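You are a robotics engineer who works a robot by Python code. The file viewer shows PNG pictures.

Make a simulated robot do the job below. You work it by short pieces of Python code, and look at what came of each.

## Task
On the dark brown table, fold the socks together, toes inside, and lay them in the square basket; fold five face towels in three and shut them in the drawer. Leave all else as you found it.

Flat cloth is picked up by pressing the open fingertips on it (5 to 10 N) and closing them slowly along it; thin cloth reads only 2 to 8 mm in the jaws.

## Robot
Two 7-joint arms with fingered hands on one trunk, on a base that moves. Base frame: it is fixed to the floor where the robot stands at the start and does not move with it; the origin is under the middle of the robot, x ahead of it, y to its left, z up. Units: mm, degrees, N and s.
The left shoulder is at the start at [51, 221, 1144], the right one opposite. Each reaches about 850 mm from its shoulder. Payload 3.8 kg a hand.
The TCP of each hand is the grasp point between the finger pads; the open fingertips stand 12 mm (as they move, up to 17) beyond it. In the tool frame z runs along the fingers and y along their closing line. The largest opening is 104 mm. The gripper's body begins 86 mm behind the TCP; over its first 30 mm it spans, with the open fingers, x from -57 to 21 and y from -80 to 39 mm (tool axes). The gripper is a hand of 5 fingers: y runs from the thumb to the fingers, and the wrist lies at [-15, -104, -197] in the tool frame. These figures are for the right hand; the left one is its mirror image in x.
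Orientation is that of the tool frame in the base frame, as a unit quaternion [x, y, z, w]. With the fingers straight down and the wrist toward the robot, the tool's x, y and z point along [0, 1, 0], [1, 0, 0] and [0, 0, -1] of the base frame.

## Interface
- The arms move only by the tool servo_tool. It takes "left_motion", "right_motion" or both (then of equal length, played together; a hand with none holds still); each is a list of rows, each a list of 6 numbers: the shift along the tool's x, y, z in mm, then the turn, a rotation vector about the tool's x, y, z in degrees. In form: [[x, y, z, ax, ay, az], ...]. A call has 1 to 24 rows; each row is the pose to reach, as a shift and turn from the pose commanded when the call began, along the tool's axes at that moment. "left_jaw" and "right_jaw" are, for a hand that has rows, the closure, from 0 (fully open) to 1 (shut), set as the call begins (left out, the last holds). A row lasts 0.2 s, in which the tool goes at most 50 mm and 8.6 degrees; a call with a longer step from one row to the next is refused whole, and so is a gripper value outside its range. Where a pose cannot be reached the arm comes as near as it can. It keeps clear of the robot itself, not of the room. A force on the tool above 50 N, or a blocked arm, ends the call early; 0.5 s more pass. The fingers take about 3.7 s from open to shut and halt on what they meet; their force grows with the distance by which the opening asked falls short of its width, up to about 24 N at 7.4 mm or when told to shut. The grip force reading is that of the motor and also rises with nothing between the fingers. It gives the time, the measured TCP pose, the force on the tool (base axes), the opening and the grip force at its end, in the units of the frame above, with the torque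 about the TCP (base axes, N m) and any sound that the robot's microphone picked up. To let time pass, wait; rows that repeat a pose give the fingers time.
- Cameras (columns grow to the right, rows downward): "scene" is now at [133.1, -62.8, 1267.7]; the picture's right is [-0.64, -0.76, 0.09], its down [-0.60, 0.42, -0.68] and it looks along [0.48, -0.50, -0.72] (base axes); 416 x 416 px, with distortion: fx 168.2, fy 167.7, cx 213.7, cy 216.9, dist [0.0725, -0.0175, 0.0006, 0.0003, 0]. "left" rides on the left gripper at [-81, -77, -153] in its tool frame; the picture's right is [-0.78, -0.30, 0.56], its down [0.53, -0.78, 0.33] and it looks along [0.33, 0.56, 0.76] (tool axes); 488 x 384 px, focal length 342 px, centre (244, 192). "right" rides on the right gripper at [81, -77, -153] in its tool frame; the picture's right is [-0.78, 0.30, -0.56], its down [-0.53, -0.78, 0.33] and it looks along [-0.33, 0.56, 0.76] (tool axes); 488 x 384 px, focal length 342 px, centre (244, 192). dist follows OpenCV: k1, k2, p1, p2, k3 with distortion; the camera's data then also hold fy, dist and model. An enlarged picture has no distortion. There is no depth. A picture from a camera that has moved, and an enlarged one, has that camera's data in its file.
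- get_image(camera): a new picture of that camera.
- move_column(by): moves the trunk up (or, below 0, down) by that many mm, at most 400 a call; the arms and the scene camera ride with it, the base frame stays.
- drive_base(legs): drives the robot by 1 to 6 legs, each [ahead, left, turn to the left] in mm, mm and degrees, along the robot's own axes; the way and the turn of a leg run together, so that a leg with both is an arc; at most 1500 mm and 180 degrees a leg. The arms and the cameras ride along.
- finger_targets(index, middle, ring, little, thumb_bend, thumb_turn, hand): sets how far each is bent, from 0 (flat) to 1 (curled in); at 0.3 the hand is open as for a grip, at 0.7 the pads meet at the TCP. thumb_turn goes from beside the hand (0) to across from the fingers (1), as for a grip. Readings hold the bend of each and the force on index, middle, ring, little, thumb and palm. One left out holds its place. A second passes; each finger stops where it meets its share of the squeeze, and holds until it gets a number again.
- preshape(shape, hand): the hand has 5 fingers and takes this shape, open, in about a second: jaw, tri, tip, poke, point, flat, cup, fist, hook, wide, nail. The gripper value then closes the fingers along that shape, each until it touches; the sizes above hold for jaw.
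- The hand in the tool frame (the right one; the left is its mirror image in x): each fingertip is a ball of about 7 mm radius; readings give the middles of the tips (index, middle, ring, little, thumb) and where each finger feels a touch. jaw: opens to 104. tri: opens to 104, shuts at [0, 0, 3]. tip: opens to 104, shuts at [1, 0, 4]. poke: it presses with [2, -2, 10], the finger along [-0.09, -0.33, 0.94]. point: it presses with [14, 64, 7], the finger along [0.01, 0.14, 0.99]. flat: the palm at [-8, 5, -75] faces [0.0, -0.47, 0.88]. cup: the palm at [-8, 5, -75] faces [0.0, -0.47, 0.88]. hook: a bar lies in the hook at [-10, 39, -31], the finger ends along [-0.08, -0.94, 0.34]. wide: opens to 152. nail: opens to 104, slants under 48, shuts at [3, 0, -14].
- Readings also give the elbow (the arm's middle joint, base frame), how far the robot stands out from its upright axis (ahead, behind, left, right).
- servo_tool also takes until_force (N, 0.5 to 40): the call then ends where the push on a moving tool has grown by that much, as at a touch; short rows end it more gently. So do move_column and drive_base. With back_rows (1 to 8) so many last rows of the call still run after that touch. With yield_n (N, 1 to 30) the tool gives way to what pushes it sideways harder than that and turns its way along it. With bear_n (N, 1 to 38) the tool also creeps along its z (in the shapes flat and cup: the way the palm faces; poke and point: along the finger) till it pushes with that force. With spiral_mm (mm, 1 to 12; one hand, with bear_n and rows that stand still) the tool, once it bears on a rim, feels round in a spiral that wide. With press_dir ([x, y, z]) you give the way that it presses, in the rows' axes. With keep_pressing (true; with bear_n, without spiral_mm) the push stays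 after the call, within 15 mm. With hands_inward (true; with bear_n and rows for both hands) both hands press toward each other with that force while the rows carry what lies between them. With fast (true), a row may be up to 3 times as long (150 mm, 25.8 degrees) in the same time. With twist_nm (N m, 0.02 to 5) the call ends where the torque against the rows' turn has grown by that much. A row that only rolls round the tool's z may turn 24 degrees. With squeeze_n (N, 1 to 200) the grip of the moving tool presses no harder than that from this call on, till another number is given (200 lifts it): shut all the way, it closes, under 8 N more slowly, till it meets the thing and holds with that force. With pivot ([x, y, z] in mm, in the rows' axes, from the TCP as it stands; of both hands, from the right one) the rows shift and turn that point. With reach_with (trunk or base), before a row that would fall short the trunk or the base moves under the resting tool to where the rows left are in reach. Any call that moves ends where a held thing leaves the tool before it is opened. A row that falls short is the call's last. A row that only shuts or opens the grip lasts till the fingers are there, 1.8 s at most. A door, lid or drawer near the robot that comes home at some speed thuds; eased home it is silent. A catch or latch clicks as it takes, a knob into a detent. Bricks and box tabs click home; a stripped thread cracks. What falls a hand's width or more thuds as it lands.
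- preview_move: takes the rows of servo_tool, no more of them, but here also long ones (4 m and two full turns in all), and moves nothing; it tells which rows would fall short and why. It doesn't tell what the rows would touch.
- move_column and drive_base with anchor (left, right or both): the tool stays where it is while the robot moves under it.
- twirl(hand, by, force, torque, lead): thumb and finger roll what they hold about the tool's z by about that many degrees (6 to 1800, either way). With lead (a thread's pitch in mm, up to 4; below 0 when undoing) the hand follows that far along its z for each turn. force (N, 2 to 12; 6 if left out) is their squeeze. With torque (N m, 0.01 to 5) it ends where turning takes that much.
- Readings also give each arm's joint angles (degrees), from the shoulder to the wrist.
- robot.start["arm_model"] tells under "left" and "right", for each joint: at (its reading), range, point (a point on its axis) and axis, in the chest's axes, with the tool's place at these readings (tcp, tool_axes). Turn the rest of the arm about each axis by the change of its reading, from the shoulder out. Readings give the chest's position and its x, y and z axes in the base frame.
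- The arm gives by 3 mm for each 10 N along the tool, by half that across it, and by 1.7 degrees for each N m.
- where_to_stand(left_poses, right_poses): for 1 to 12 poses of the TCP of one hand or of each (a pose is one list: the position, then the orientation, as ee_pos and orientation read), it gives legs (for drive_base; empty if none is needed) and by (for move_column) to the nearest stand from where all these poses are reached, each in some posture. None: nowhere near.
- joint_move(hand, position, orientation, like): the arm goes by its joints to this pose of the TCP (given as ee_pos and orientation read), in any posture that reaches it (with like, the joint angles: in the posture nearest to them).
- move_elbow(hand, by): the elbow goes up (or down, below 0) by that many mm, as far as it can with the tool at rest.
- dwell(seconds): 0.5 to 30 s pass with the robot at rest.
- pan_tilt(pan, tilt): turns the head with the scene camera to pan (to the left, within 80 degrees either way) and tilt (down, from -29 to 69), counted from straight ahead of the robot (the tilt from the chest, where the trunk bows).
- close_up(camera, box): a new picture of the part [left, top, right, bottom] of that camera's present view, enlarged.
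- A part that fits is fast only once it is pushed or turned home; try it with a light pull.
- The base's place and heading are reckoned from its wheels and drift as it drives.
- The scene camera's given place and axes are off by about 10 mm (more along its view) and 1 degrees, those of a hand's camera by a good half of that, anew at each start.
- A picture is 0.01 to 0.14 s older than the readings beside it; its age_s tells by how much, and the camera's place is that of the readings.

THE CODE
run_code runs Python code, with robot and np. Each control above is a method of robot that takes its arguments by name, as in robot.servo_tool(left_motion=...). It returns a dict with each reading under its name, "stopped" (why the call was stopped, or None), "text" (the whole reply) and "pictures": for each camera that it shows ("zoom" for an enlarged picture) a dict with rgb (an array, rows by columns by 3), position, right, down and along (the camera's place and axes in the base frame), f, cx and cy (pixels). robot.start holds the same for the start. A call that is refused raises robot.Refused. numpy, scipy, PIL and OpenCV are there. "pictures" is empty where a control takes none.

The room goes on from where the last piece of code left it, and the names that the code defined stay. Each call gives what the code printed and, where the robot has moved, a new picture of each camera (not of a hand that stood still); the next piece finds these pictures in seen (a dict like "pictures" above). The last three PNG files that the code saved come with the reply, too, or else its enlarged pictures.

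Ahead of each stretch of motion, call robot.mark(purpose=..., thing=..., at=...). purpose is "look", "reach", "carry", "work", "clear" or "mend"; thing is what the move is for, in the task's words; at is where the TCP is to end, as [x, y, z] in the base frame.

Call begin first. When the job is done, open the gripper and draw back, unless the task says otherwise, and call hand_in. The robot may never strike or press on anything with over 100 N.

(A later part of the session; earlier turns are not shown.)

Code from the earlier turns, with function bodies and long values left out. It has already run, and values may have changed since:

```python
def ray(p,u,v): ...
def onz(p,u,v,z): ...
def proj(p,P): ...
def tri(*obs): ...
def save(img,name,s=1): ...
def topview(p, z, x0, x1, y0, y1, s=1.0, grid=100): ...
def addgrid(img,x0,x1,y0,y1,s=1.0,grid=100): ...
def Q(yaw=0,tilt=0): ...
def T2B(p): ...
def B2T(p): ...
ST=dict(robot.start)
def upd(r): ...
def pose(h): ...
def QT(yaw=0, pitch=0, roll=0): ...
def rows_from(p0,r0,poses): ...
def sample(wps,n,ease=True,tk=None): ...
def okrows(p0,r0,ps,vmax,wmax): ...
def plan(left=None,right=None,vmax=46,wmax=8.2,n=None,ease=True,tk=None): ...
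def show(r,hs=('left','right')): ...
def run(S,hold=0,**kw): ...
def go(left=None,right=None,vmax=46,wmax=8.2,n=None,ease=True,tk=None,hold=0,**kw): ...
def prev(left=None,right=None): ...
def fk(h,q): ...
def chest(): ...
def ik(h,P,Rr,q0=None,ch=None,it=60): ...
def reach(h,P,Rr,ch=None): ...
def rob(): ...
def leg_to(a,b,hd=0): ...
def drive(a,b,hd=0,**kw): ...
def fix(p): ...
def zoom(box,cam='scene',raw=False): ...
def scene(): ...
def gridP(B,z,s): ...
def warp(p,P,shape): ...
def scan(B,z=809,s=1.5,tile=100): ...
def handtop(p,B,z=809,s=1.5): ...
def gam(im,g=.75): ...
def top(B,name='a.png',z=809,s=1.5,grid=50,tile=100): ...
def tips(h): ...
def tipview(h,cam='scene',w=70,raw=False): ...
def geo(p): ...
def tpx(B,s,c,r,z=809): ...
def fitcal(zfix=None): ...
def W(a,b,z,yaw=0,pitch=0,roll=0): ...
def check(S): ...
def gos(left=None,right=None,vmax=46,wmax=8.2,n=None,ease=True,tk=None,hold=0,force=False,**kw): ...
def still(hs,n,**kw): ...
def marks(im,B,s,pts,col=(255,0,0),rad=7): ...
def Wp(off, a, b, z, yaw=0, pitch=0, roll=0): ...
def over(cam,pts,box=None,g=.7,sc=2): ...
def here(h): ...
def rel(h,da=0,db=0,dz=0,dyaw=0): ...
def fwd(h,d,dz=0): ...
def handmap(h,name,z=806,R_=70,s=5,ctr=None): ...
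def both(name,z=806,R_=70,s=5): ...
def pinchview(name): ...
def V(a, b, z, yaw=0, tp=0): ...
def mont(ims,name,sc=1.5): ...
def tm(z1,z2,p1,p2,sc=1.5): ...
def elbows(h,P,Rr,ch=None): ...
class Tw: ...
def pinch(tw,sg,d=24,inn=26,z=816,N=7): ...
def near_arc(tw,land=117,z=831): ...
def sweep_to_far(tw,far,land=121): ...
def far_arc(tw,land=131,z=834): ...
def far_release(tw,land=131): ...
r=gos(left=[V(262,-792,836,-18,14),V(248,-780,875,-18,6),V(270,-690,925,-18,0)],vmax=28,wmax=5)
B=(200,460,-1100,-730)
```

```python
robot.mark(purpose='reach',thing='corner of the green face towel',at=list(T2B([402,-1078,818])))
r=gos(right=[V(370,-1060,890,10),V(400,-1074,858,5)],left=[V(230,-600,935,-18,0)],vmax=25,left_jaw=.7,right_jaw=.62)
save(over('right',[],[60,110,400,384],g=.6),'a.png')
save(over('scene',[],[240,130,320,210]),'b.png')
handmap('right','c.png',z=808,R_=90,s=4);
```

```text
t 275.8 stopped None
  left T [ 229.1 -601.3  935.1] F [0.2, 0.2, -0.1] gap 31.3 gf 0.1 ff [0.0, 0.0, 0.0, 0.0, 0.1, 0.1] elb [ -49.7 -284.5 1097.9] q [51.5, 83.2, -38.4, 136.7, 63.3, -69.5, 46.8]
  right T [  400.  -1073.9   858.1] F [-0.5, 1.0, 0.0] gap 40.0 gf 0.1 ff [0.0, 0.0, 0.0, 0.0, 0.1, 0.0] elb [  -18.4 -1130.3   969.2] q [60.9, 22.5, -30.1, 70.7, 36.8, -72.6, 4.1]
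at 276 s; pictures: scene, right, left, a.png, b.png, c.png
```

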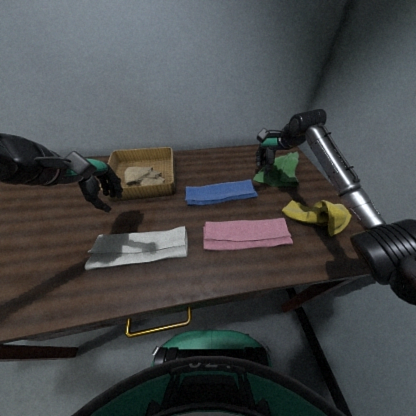

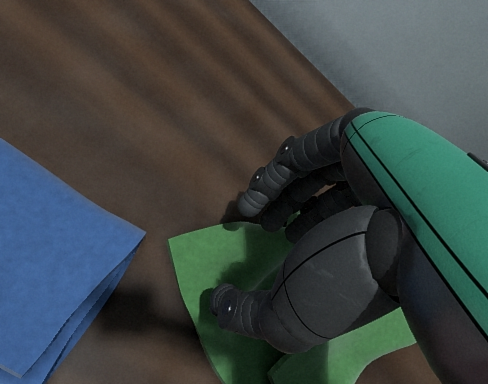

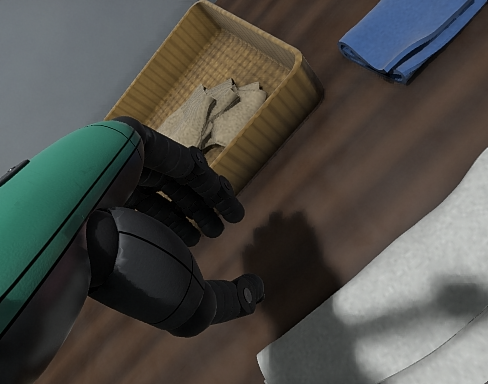

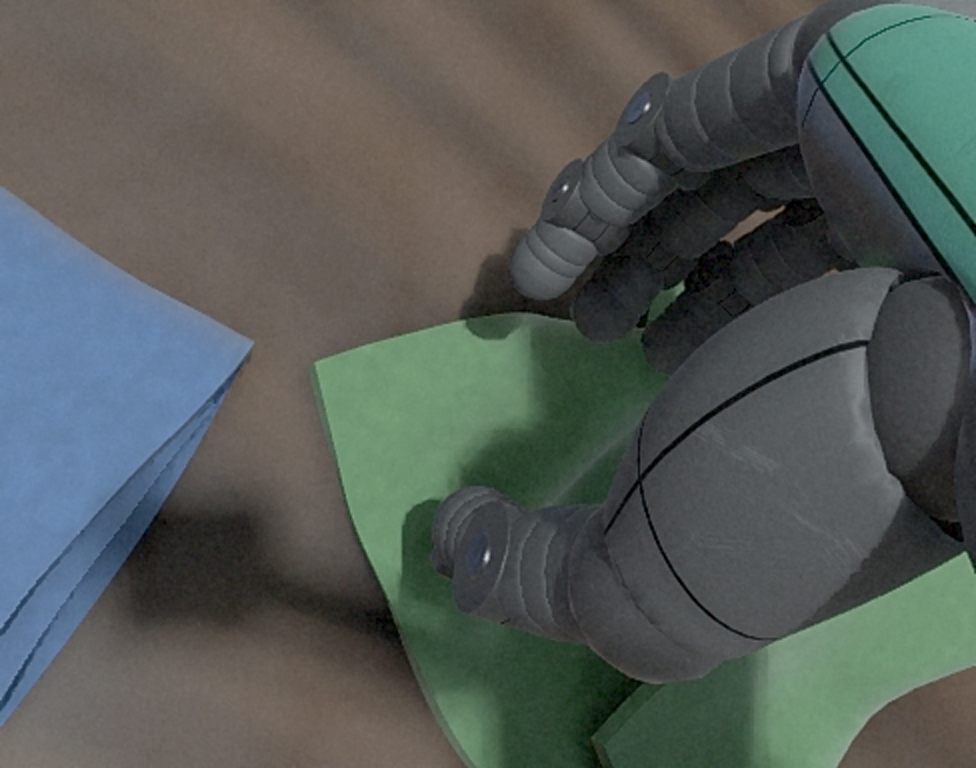

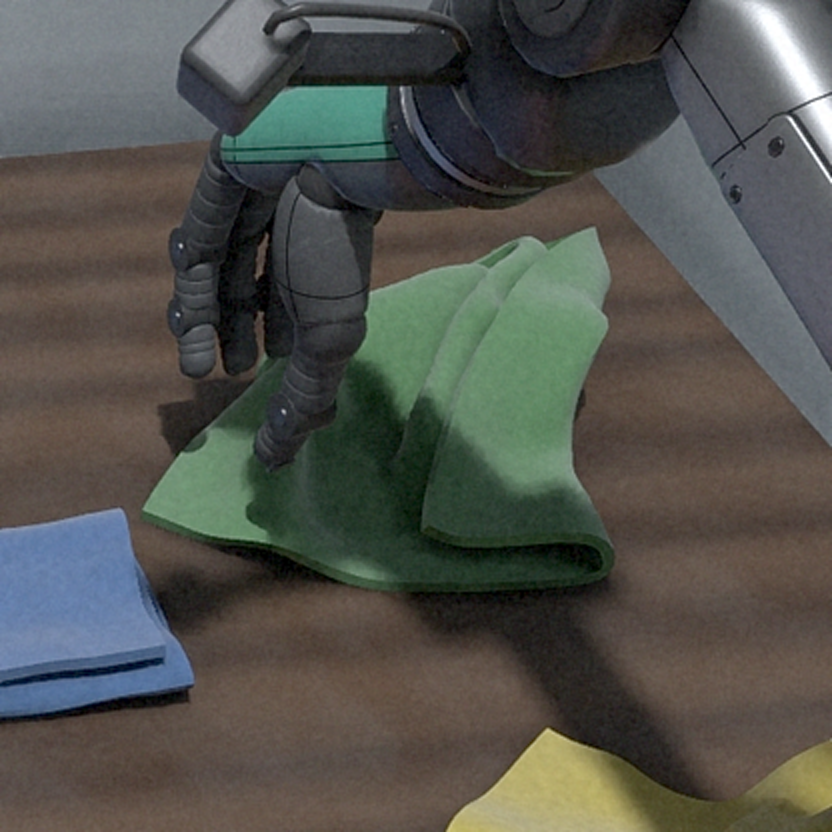

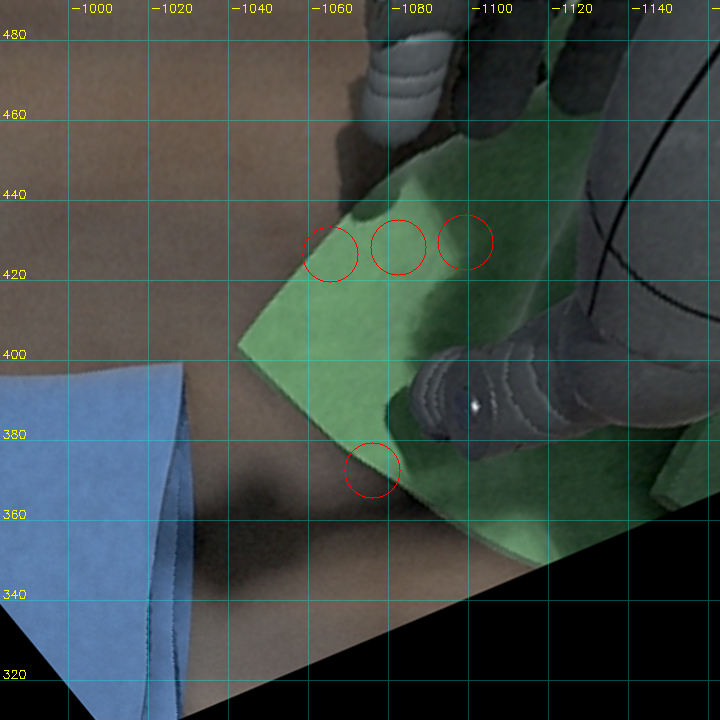

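```python
r=gos(right=[V(402,-1072,817,5)],vmax=12)
r=still(['right'],6,bear_n=7)
r=still(['right'],3,bear_n=7,right_jaw=1.0)
save(over('right',[],[60,110,400,384],g=.6),'a.png')
robot.mark(purpose='carry',thing='green face towel to the free end of the table',at=list(T2B([400,-1120,1100])))
r=gos(right=[V(403,-1080,880,5,5),V(405,-1120,980,5,20),V(400,-1130,1090,5,38)],vmax=30,wmax=5)
save(over('scene',[],[220,50,380,230]),'b.png')
```

```text
t 277.1 stopped None
  right T [  402.  -1072.5   817.1] F [-0.6, 0.8, 0.6] gap 40.0 gf 0.1 ff [0.1, 0.0, 0.0, 0.0, 0.1, 0.0] elb [  -24.6 -1124.4   956. ] q [57.8, 21.6, -30.8, 68.2, 35.4, -67.1, 3.4]
t 278.8 stopped None
  right T [  402.5 -1072.1   815.2] F [-1.3, 0.1, 6.5] gap 39.1 gf 0.0 ff [0.0, 0.0, 0.0, 0.0, 0.1, 0.1] elb [  -24.7 -1124.3   955. ] q [57.6, 21.5, -30.8, 68.0, 35.3, -66.4, 3.3]
t 281.5 stopped None
  right T [  402.  -1071.8   815.8] F [-1.6, 1.2, 6.8] gap 0.0 gf 23.9 ff [0.0, 0.0, 0.1, 0.0, 0.0, 0.0] elb [  -24.7 -1124.3   955. ] q [57.6, 21.5, -30.7, 68.0, 35.4, -66.6, 3.3]
t 284.5 stopped None
  right T [  401.  -1131.6  1085.5] F [0.1, 0.6, -0.7] gap 0.0 gf 24.2 ff [0.0, 0.1, 0.0, 0.1, 0.0, 0.1] elb [  -58.1 -1181.2   973.1] q [56.4, 33.4, -14.0, 96.0, 38.7, -57.7, 3.5]
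at 285 s; pictures: scene, right, a.png, b.png
```

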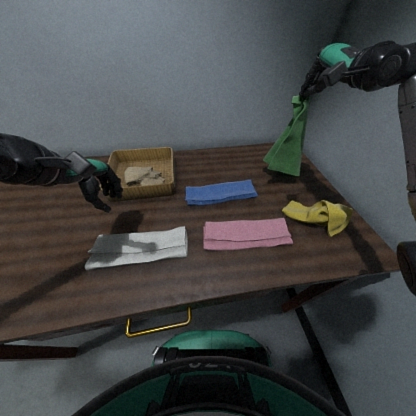

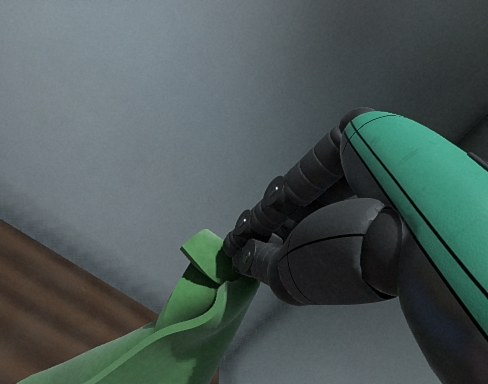

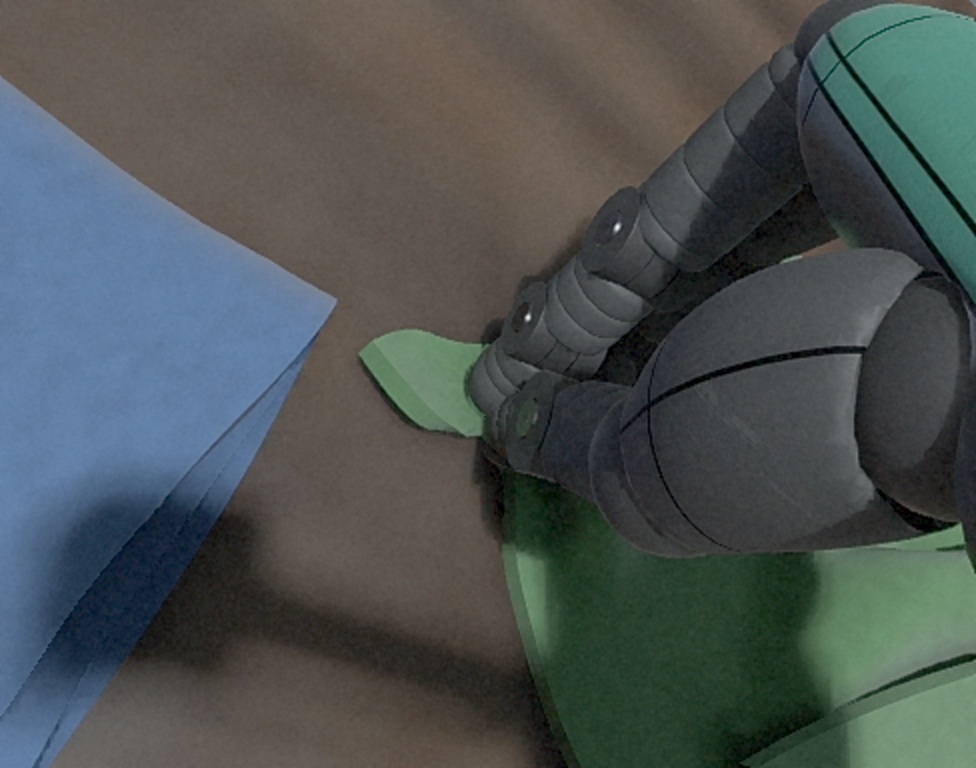

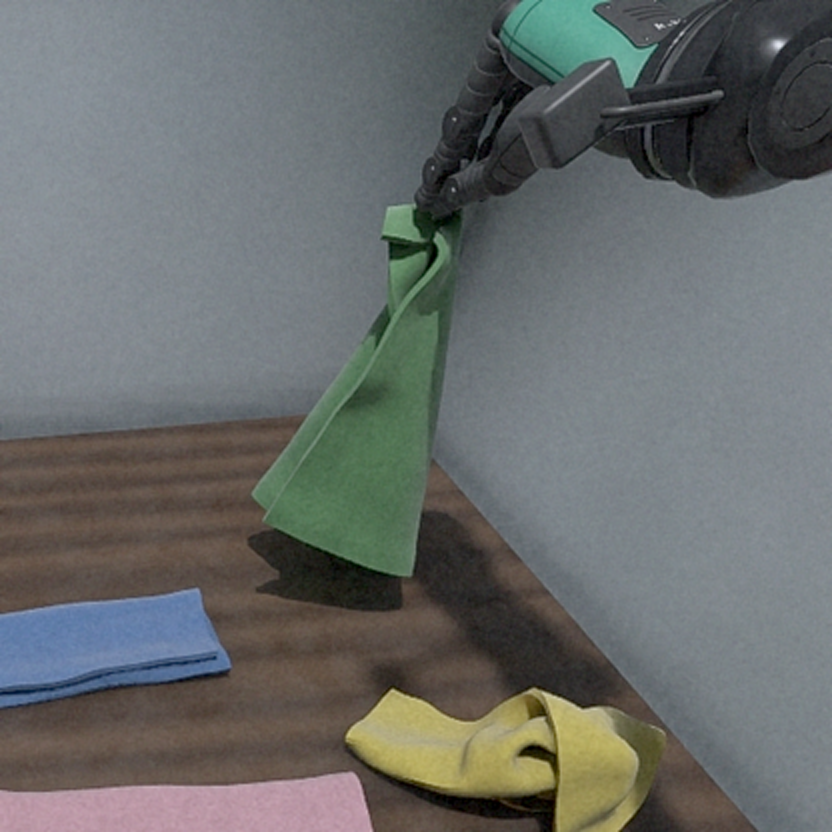

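```python
r=upd(robot.move_column(by=90));show(r)
r=gos(right=[V(290,-1000,1225,8,48)],vmax=30,wmax=5)
save(over('scene',[],[170,20,400,250]),'a.png')
```

```text
t 288.4 stopped None
  left T [ 228.6 -601.2 1023.5] F [0.2, 0.3, 0.0] gap 31.3 gf 0.0 ff [0.1, 0.0, 0.1, 0.0, 0.0, 0.1] elb [ -55.5 -295.9 1149.9] q [37.3, 73.0, -28.7, 131.0, 58.9, -75.4, 41.6]
  right T [  401.1 -1131.2  1173.7] F [0.1, 0.0, -0.6] gap 0.0 gf 23.5 ff [0.1, 0.0, 0.0, 0.0, 0.0, 0.0] elb [  -70.1 -1167.3  1077. ] q [54.2, 31.1, -16.3, 88.6, 38.7, -54.4, 0.8]
t 290.8 stopped None
  right T [ 290.3 -999.4 1226. ] F [0.3, 0.4, -0.5] gap 0.0 gf 24.0 ff [0.0, 0.0, 0.0, 0.1, 0.1, 0.1] elb [  -97.3 -1153.6  1032.9] q [42.7, 29.1, -17.4, 125.2, 19.8, -66.1, 19.0]
at 291 s; pictures: scene, right, left, a.png
```

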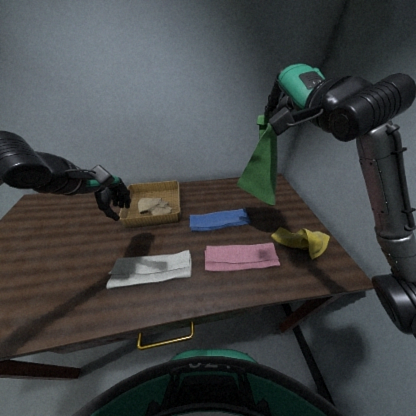

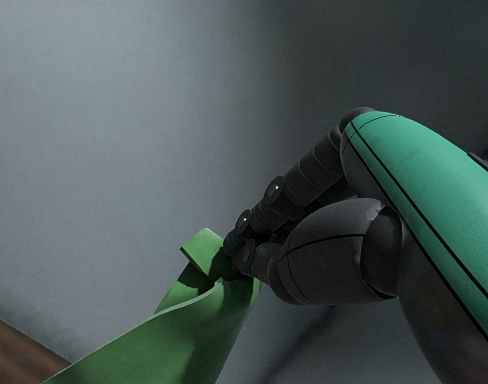

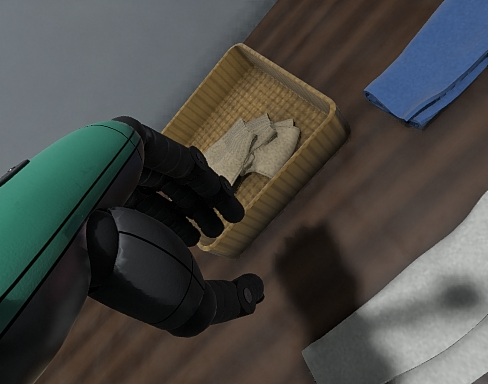

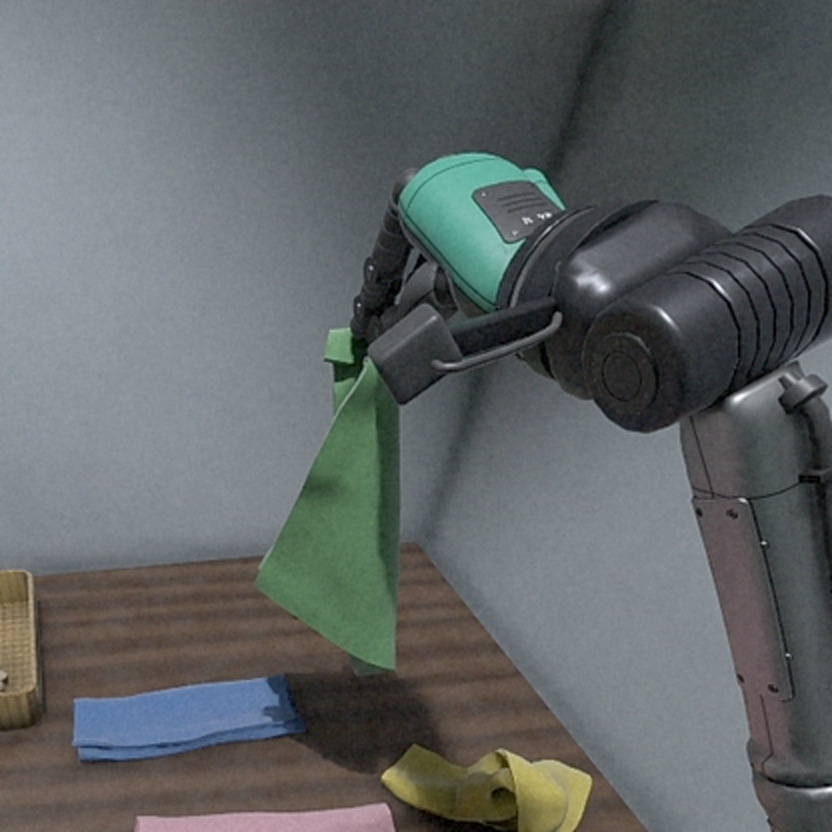

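```python
import inspect
s=scene(); save(gam(s['rgb']),'a.png',2.4)
print(here('left'),here('right'))
print(list(ST.keys()))
```

```text
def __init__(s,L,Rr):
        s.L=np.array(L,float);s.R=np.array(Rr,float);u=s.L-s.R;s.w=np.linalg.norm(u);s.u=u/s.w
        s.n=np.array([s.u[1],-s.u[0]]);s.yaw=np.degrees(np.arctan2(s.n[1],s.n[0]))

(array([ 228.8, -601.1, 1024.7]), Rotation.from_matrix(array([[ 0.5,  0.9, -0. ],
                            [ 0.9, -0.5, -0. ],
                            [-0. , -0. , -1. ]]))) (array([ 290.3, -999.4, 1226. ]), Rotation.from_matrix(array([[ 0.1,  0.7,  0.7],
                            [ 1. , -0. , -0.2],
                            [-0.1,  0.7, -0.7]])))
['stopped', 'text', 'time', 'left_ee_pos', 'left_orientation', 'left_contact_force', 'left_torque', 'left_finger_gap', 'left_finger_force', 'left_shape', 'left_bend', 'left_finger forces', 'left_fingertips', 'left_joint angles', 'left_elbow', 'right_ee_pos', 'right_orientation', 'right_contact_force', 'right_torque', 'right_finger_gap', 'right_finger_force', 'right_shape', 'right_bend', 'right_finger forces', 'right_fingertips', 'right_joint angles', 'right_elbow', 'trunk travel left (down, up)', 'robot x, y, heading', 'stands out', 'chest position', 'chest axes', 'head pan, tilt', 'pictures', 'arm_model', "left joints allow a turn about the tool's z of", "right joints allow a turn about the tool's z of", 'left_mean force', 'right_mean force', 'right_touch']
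at 295 s; pictures: a.png
```

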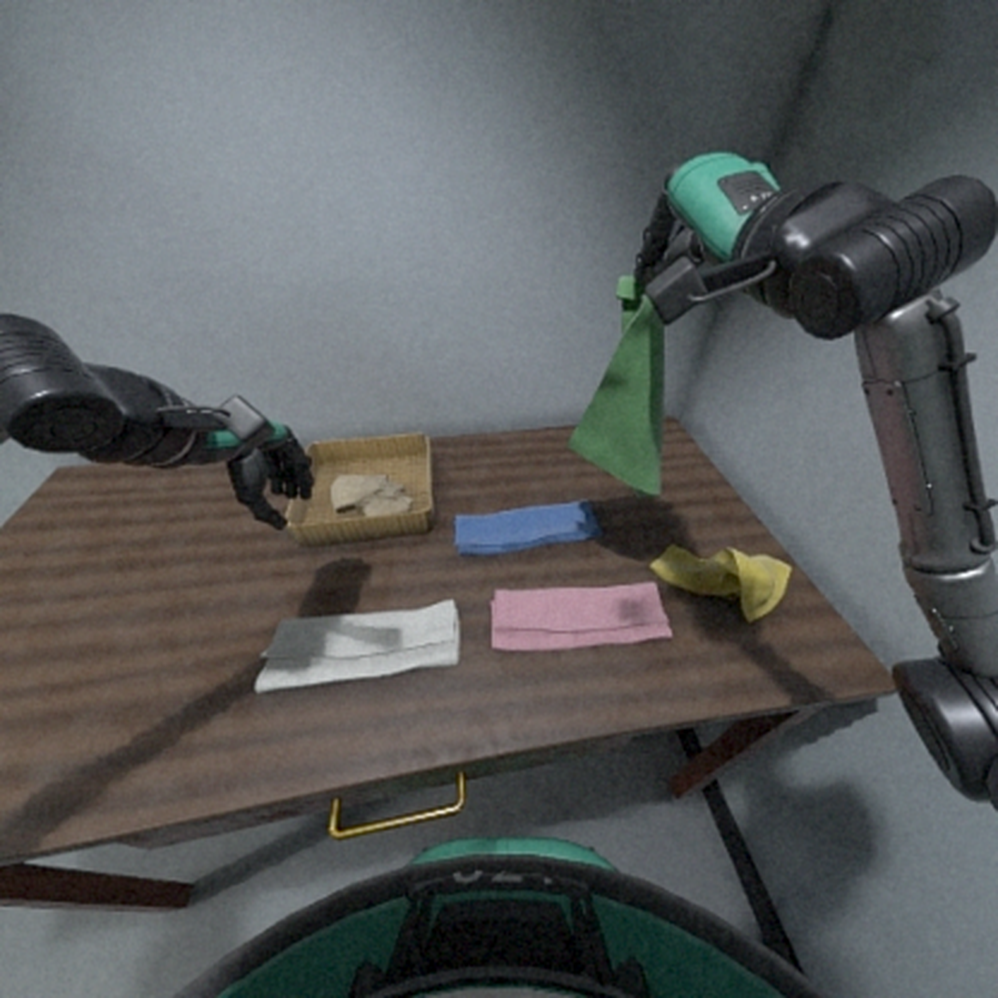

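```python
robot.mark(purpose='carry',thing='green face towel',at=[float(x) for x in T2B([290,-440,1226])])
r=drive(-280,-300,0)
s=scene(); save(gam(s['rgb']),'a.png',2.4)
print(r['stands out'])
```

```text
leg [-73.2 461.3   9.9] now [-279.3 -304.2    0. ] -0.09999999999999964
t 299.3 stopped None
  left T [ 158.4  -56.6 1024.5] F [0.1, 0.1, 0.2] gap 31.3 gf 0.0 ff [0.1, 0.1, 0.0, 0.1, 0.0, 0.1] elb [-174.2  193.1 1150. ] q [37.5, 73.0, -28.7, 130.9, 58.9, -75.4, 41.6]
  right T [ 289.1 -437.8 1226.2] F [0.4, 1.0, -0.4] gap 0.0 gf 24.7 ff [0.0, 0.0, 0.0, 0.0, 0.0, 0.0] elb [ -65.4 -658.2 1032.9] q [42.8, 29.1, -17.3, 125.2, 20.0, -66.1, 18.9]
[600.0, 340.0, 570.0, 430.0]
at 300 s; pictures: scene, right, left, a.png
```

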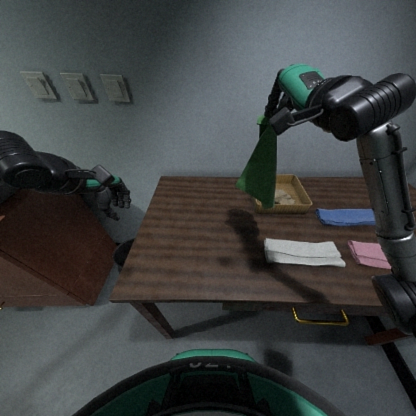

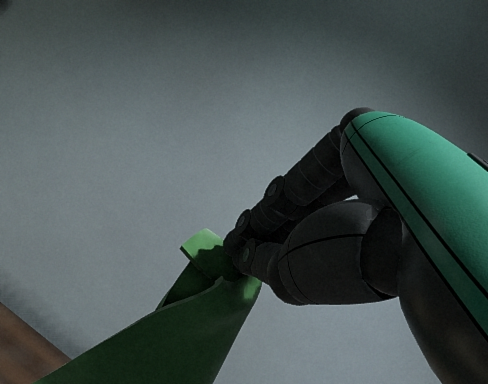

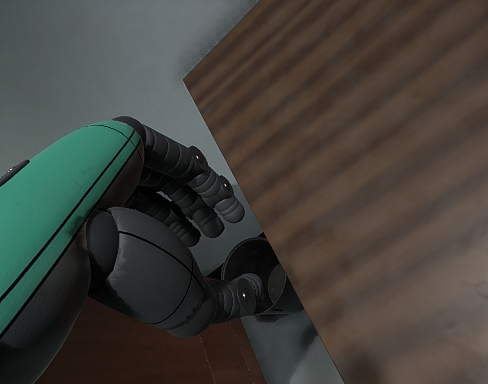

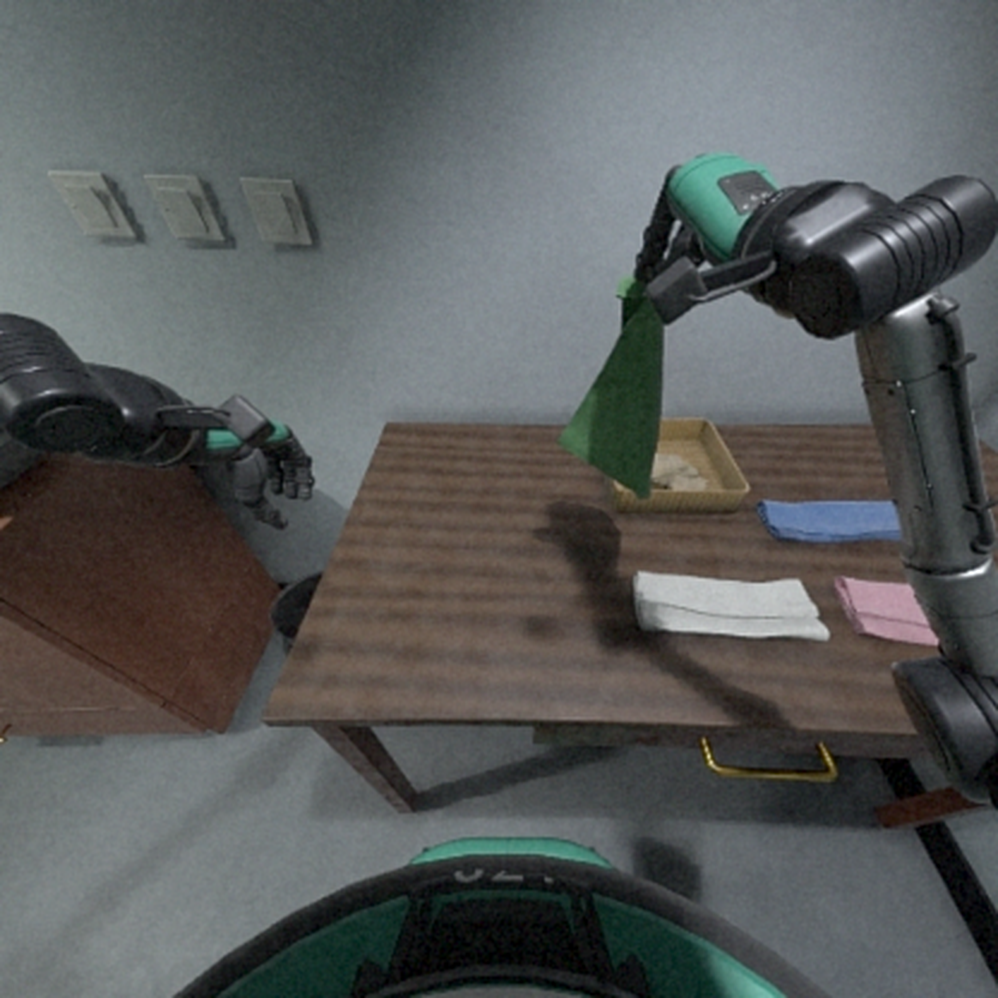

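```python
for u,v in[(267,719),(389,424),(632,575),(828,638),(703,738),(823,743)]:
    print(B2T(onz(s,u/2.4,v/2.4,801)))
z=zoom([215,105,305,215]);print(z['rgb'].shape);save(gam(z['rgb'],.6),'a.png',2)
G0=z
k=robot.get_image(camera='right')['pictures']['right'];save(gam(zoom([130,200,330,380],'right')['rgb'],.55),'b.png',1.5)
```

```text
[ 12.7  -2.4 801. ]
[681.5 -12.2 801. ]
[ 229.3 -505.5  801. ]
[ 120.8 -757.2  801. ]
[ -12.6 -537.4  801. ]
[ -14.8 -676.2  801. ]
(416, 416, 3)
at 305 s; pictures: a.png, b.png
```

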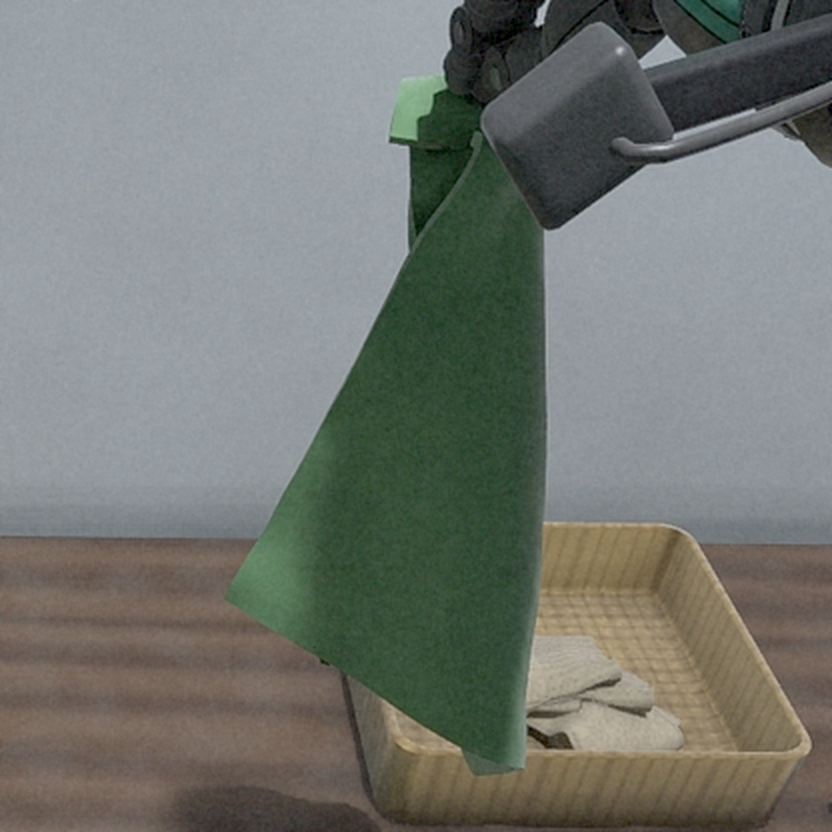

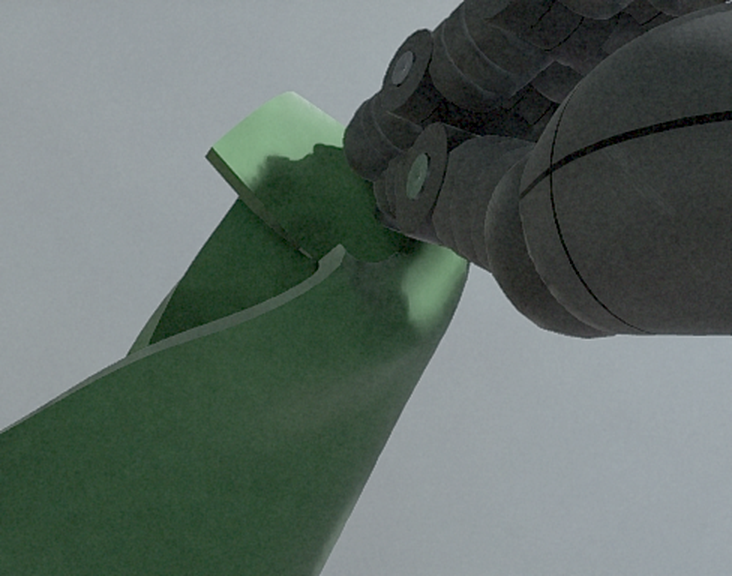

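```python
o,d=ray(G0,226/2,600/2)
P=pose('right')[0]
for t in np.arange(480,680,20):
    X=o+d*t;print(t,B2T(X),round(np.linalg.norm(X-P)))
for ro in(-45,-60,-75):
    for pi in (0,15):
        print(ro,pi,check(plan(left=[W(265,-250,1040,0,pi,ro)])), reach('left',*W(265,-340,1015,0,pi,ro)))
```

```text
480 [ 216.3 -365.7 1071.9] 185
500 [ 232.5 -368.2 1060.5] 188
520 [ 248.7 -370.8 1049.1] 194
540 [ 264.9 -373.4 1037.7] 201
560 [ 281.1 -375.9 1026.2] 209
580 [ 297.3 -378.5 1014.8] 220
600 [ 313.5 -381.  1003.4] 231
620 [ 329.7 -383.6  991.9] 244
640 [ 345.9 -386.2  980.5] 257
660 [ 362.2 -388.7  969.1] 272
-45 0 True True
-45 15 True True
-60 0 True True
-60 15 True True
-75 0 True True
-75 15 True True
at 305 s; pictures: scene
```

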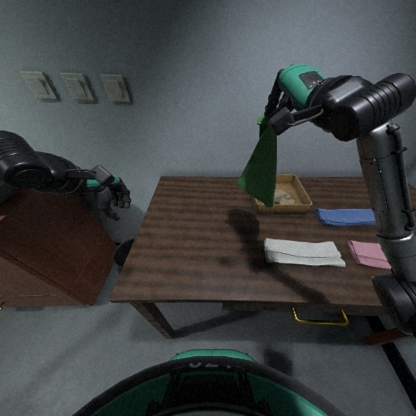

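```python
robot.mark(purpose='reach',thing='green face towel, second corner',at=[float(x) for x in T2B([305,-390,1008])])
r=gos(left=[W(295,-290,1040,0,0,-65)],left_jaw=.66)
k=robot.get_image(camera='left')['pictures']['left'];save(gam(k['rgb'],.6),'a.png',2);K1=k
G1=zoom([205,105,305,215]);save(gam(G1['rgb'],.6),'b.png',2)
```

```text
t 307.2 stopped None
  left T [ 294.9 -291.2 1040.1] F [0.1, 0.3, -0.1] gap 35.1 gf 0.1 ff [0.1, 0.0, 0.1, 0.0, 0.0, 0.0] elb [ -85.2   46.1 1013. ] q [37.5, 28.9, -30.6, 97.4, 66.4, -44.4, 50.2]
at 307 s; pictures: scene, left, a.png, b.png
```

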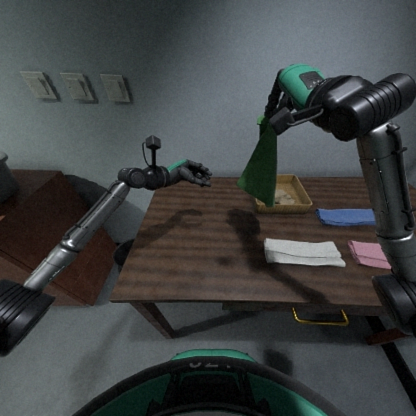

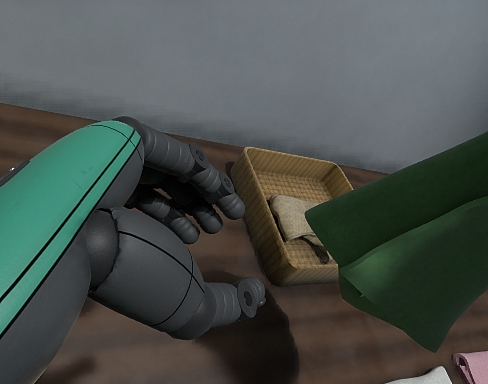

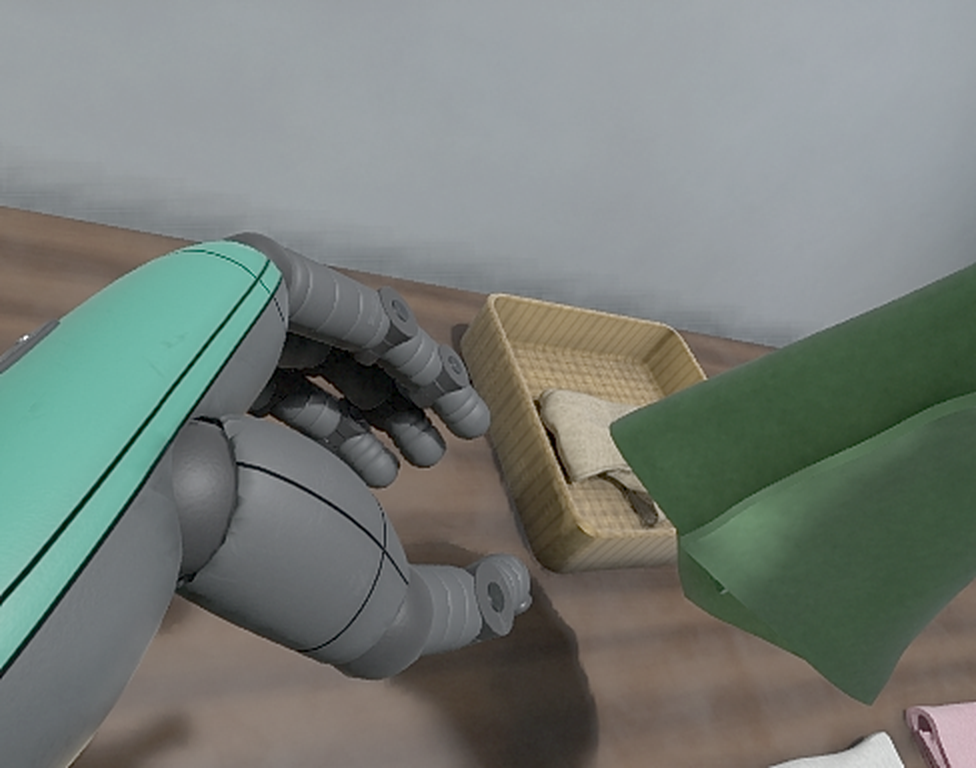

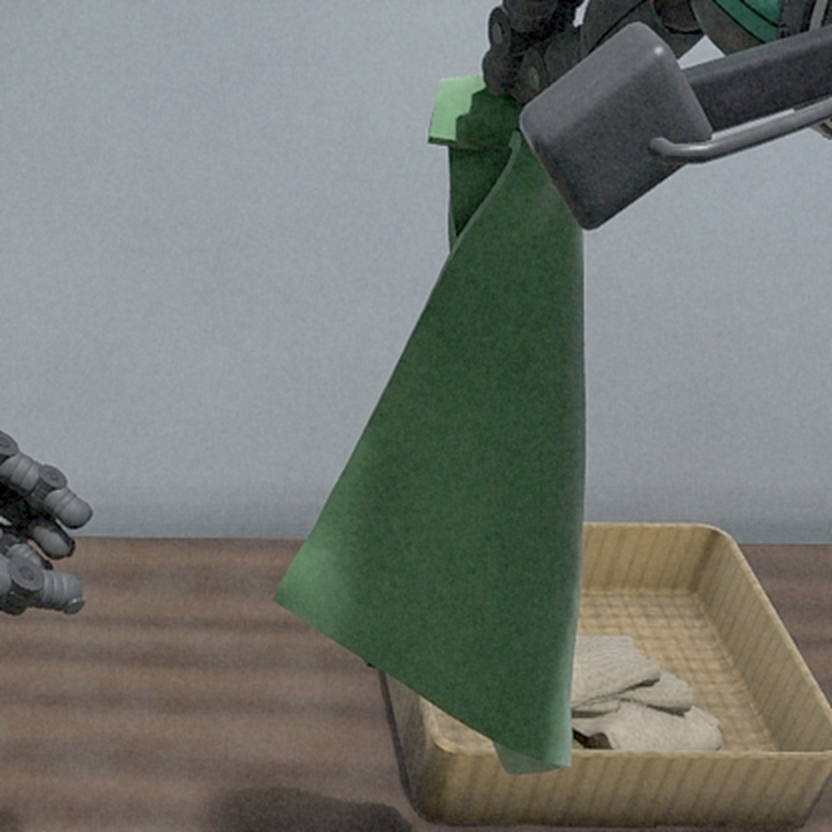

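```python
for nm,a,b in[('B',(684,541),(276,600)),('D',(612,425),(370,665)),('low',(872,703),(570,767)),('thumb',(515,590),(68,593)),('index',(466,415),(75,512))]:
    X,e=tri((K1,a[0]/2,a[1]/2),(G1,b[0]/2,b[1]/2));print(nm,B2T(X),np.round(e,1))
print([B2T(t) for t in tips('left')])
z=zoom([280,160,488,370],'left');save(gam(z['rgb'],.55),'a.png',2);K1z=z
```

```text
B [ 288.6 -382.3 1022.2] [1.2 1.2]
D [ 385.3 -456.3  935.3] [20.4 20.4]
low [ 226.2 -501.8  981.2] [0.2 0.2]
thumb [ 272.9 -294.  1036.1] [0.7 0.7]
index [ 327.8 -296.  1039.5] [0. 0.]
[array([ 319.4, -297.8, 1044.3]), array([ 319.7, -290.2, 1028.3]), array([ 320.4, -279.7, 1015.6]), array([ 321.7, -262.5, 1005.9]), array([ 269.1, -293.8, 1038.5])]
at 307 s; pictures: a.png
```

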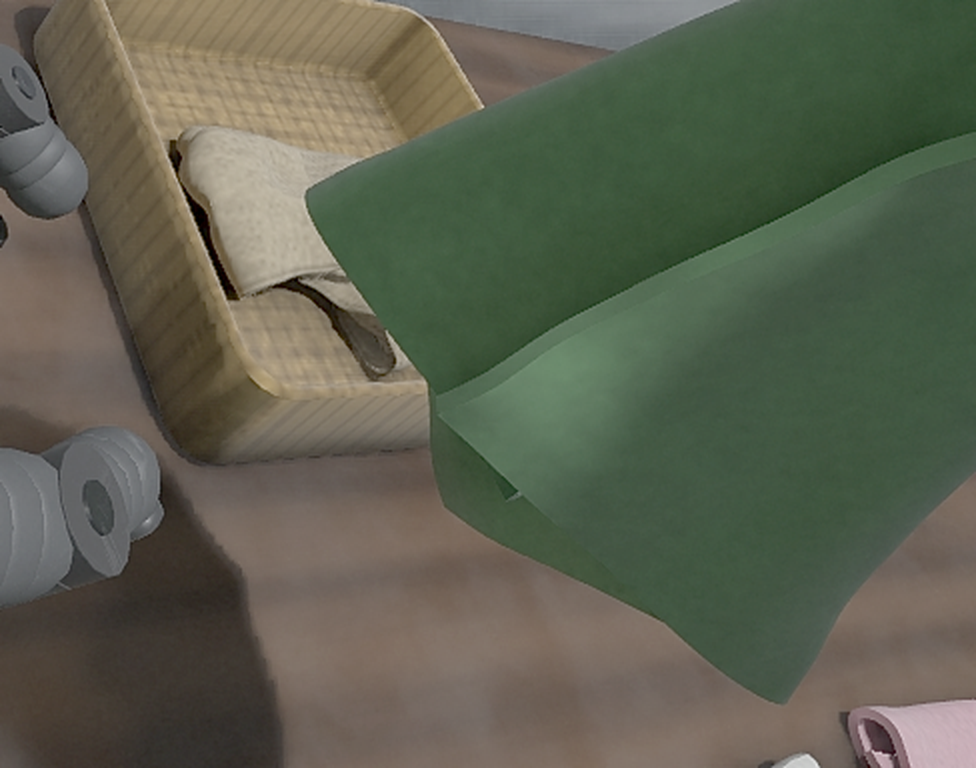

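```python
r=gos(left=[W(298,-350,1040,-15,0,-68),W(276,-404,1039,-20,0,-70)],vmax=22)
k=robot.get_image(camera='left')['pictures']['left'];save(gam(k['rgb'],.6),'a.png',2)
G1=zoom([205,115,295,205]);save(gam(G1['rgb'],.6),'b.png',2)
```

```text
t 309.1 stopped None
  left T [ 276.4 -404.  1039.1] F [0.1, 0.2, -0.1] gap 35.1 gf 0.0 ff [0.0, 0.0, 0.0, 0.1, 0.0, 0.0] elb [ -39.1  -34.4 1020.1] q [46.3, 12.7, -35.2, 77.7, 85.3, -50.9, 26.0]
at 309 s; pictures: scene, left, a.png, b.png
```

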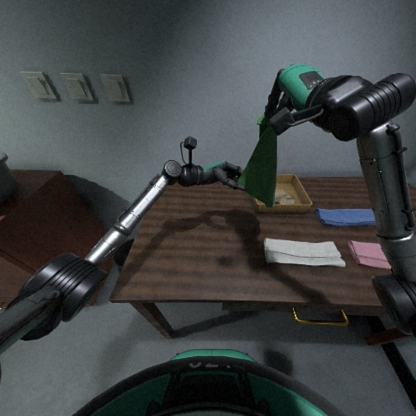

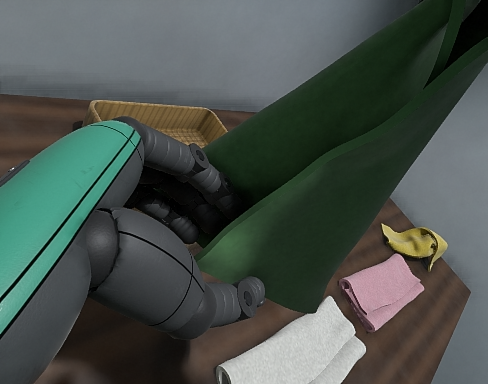

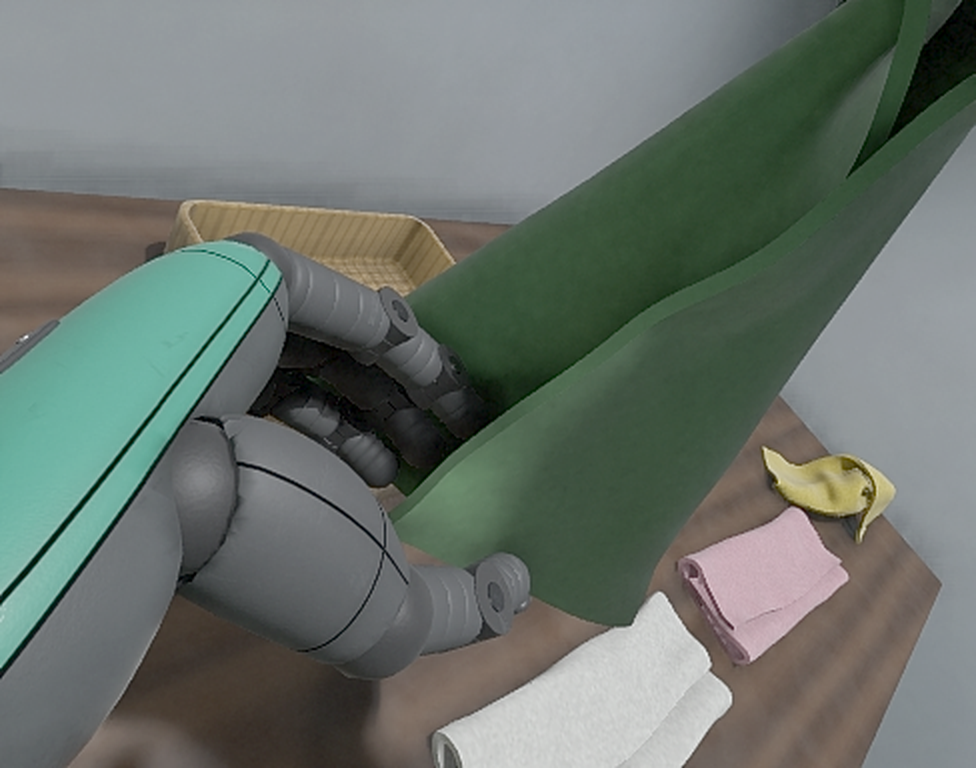

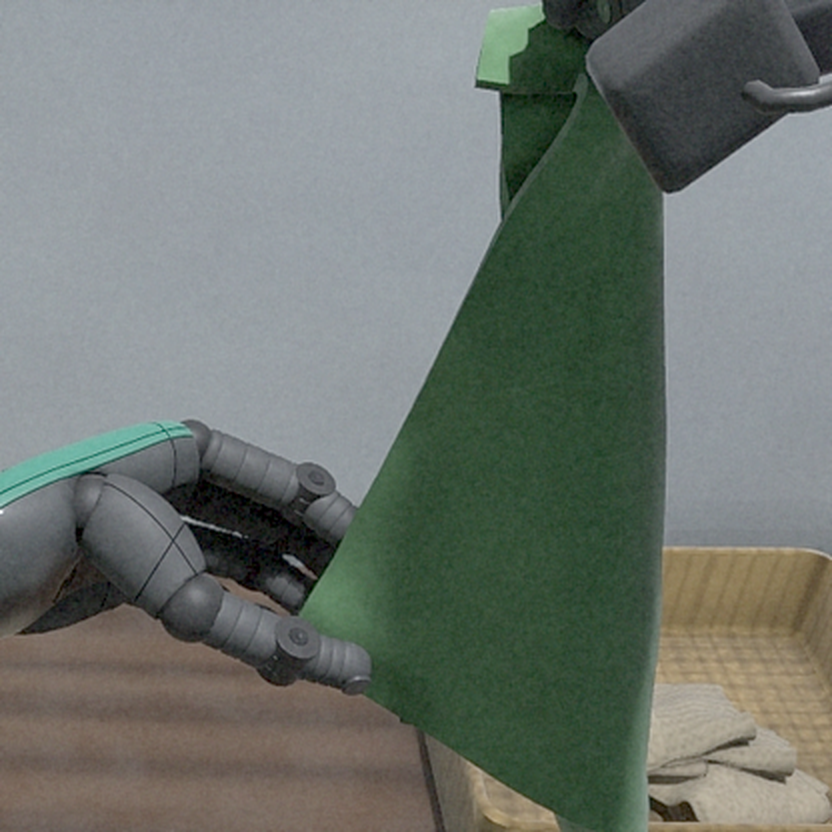

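```python
r=still(['left'],7,left_jaw=1.0)
print(ST['left_finger_gap'],ST['left_finger_force'])
robot.mark(purpose='work',thing='green face towel, spread out',at=[float(x) for x in T2B([400,-200,1120])])
r=gos(left=[W(330,-310,1070,-17,12,-40),V(400,-200,1120,-15,35)],right=[V(340,-415,1190,11,42),V(400,-386,1120,15,35)],vmax=30,wmax=7)
G1=zoom([150,120,290,260]);save(gam(G1['rgb'],.6),'b.png',2)
```

```text
t 312.2 stopped None
  left T [ 276.1 -403.8 1039.3] F [0.3, 0.3, -0.1] gap 0.0 gf 24.4 ff [0.0, 0.0, 0.1, 0.0, 0.0, 0.0] elb [ -39.1  -34.4 1020.1] q [46.2, 12.7, -35.2, 77.9, 85.2, -50.8, 26.1]
0.0 24.4
t 316.3 stopped None
  left T [ 400.7 -200.6 1120.6] F [0.1, 0.3, -0.2] gap 0.0 gf 23.9 ff [0.0, 0.1, 0.1, 0.1, 0.0, 0.0] elb [ -13.9   51.4 1107.1] q [64.6, 31.5, -49.3, 94.5, 19.9, -57.0, 33.9]
  right T [ 399.8 -386.  1120.3] F [0.0, 0.5, 0.1] gap 0.0 gf 12.7 ff [0.0, 0.0, 0.0, 0.0, 0.0, 0.1] elb [ -19.1 -589.6 1048. ] q [52.6, 16.0, -30.9, 94.2, 9.5, -61.8, 18.5]
at 317 s; pictures: scene, right, left, b.png
```

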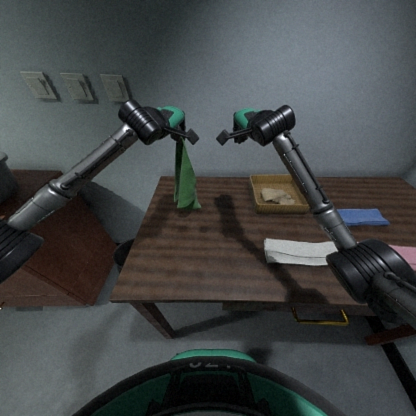

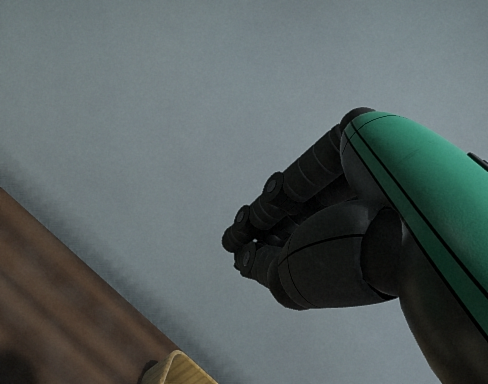

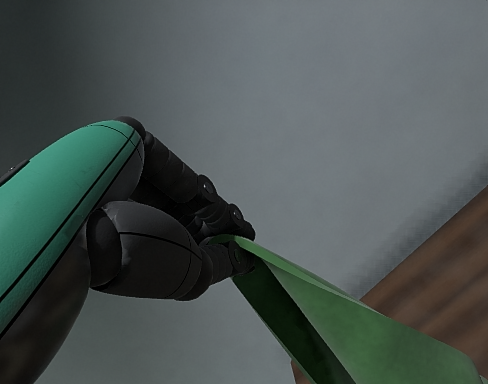

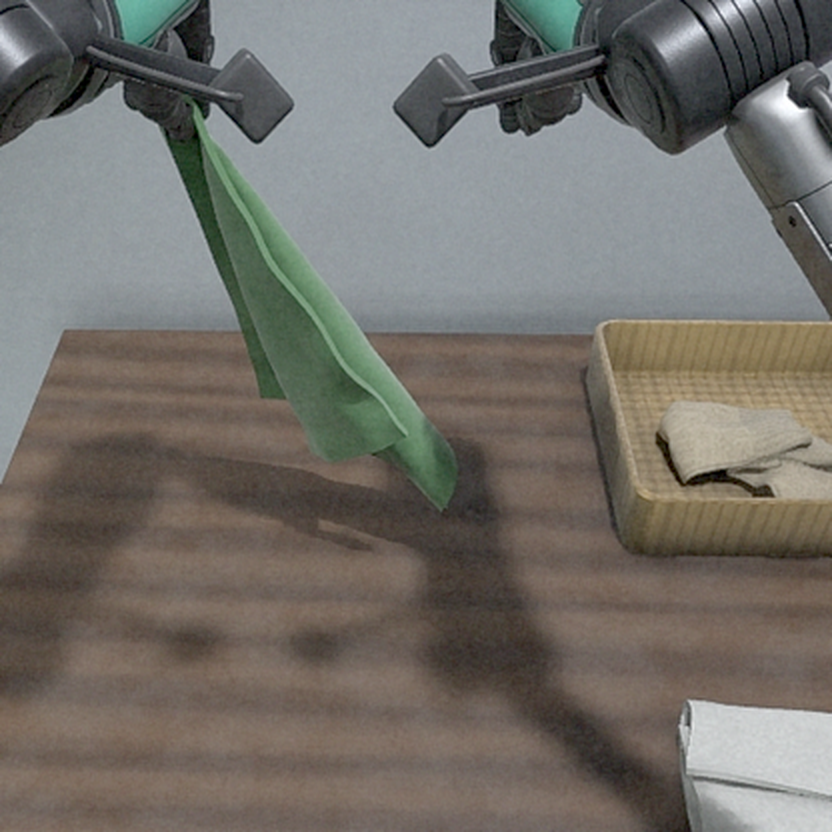

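```python
r=upd(robot.dwell(seconds=1.5))
G1=zoom([150,120,260,230]);save(gam(G1['rgb'],.6),'b.png',2)
k=robot.get_image(camera='left')['pictures']['left'];save(gam(k['rgb'],.6),'a.png',2)
```

```text
at 323 s; pictures: scene, b.png, a.png
```

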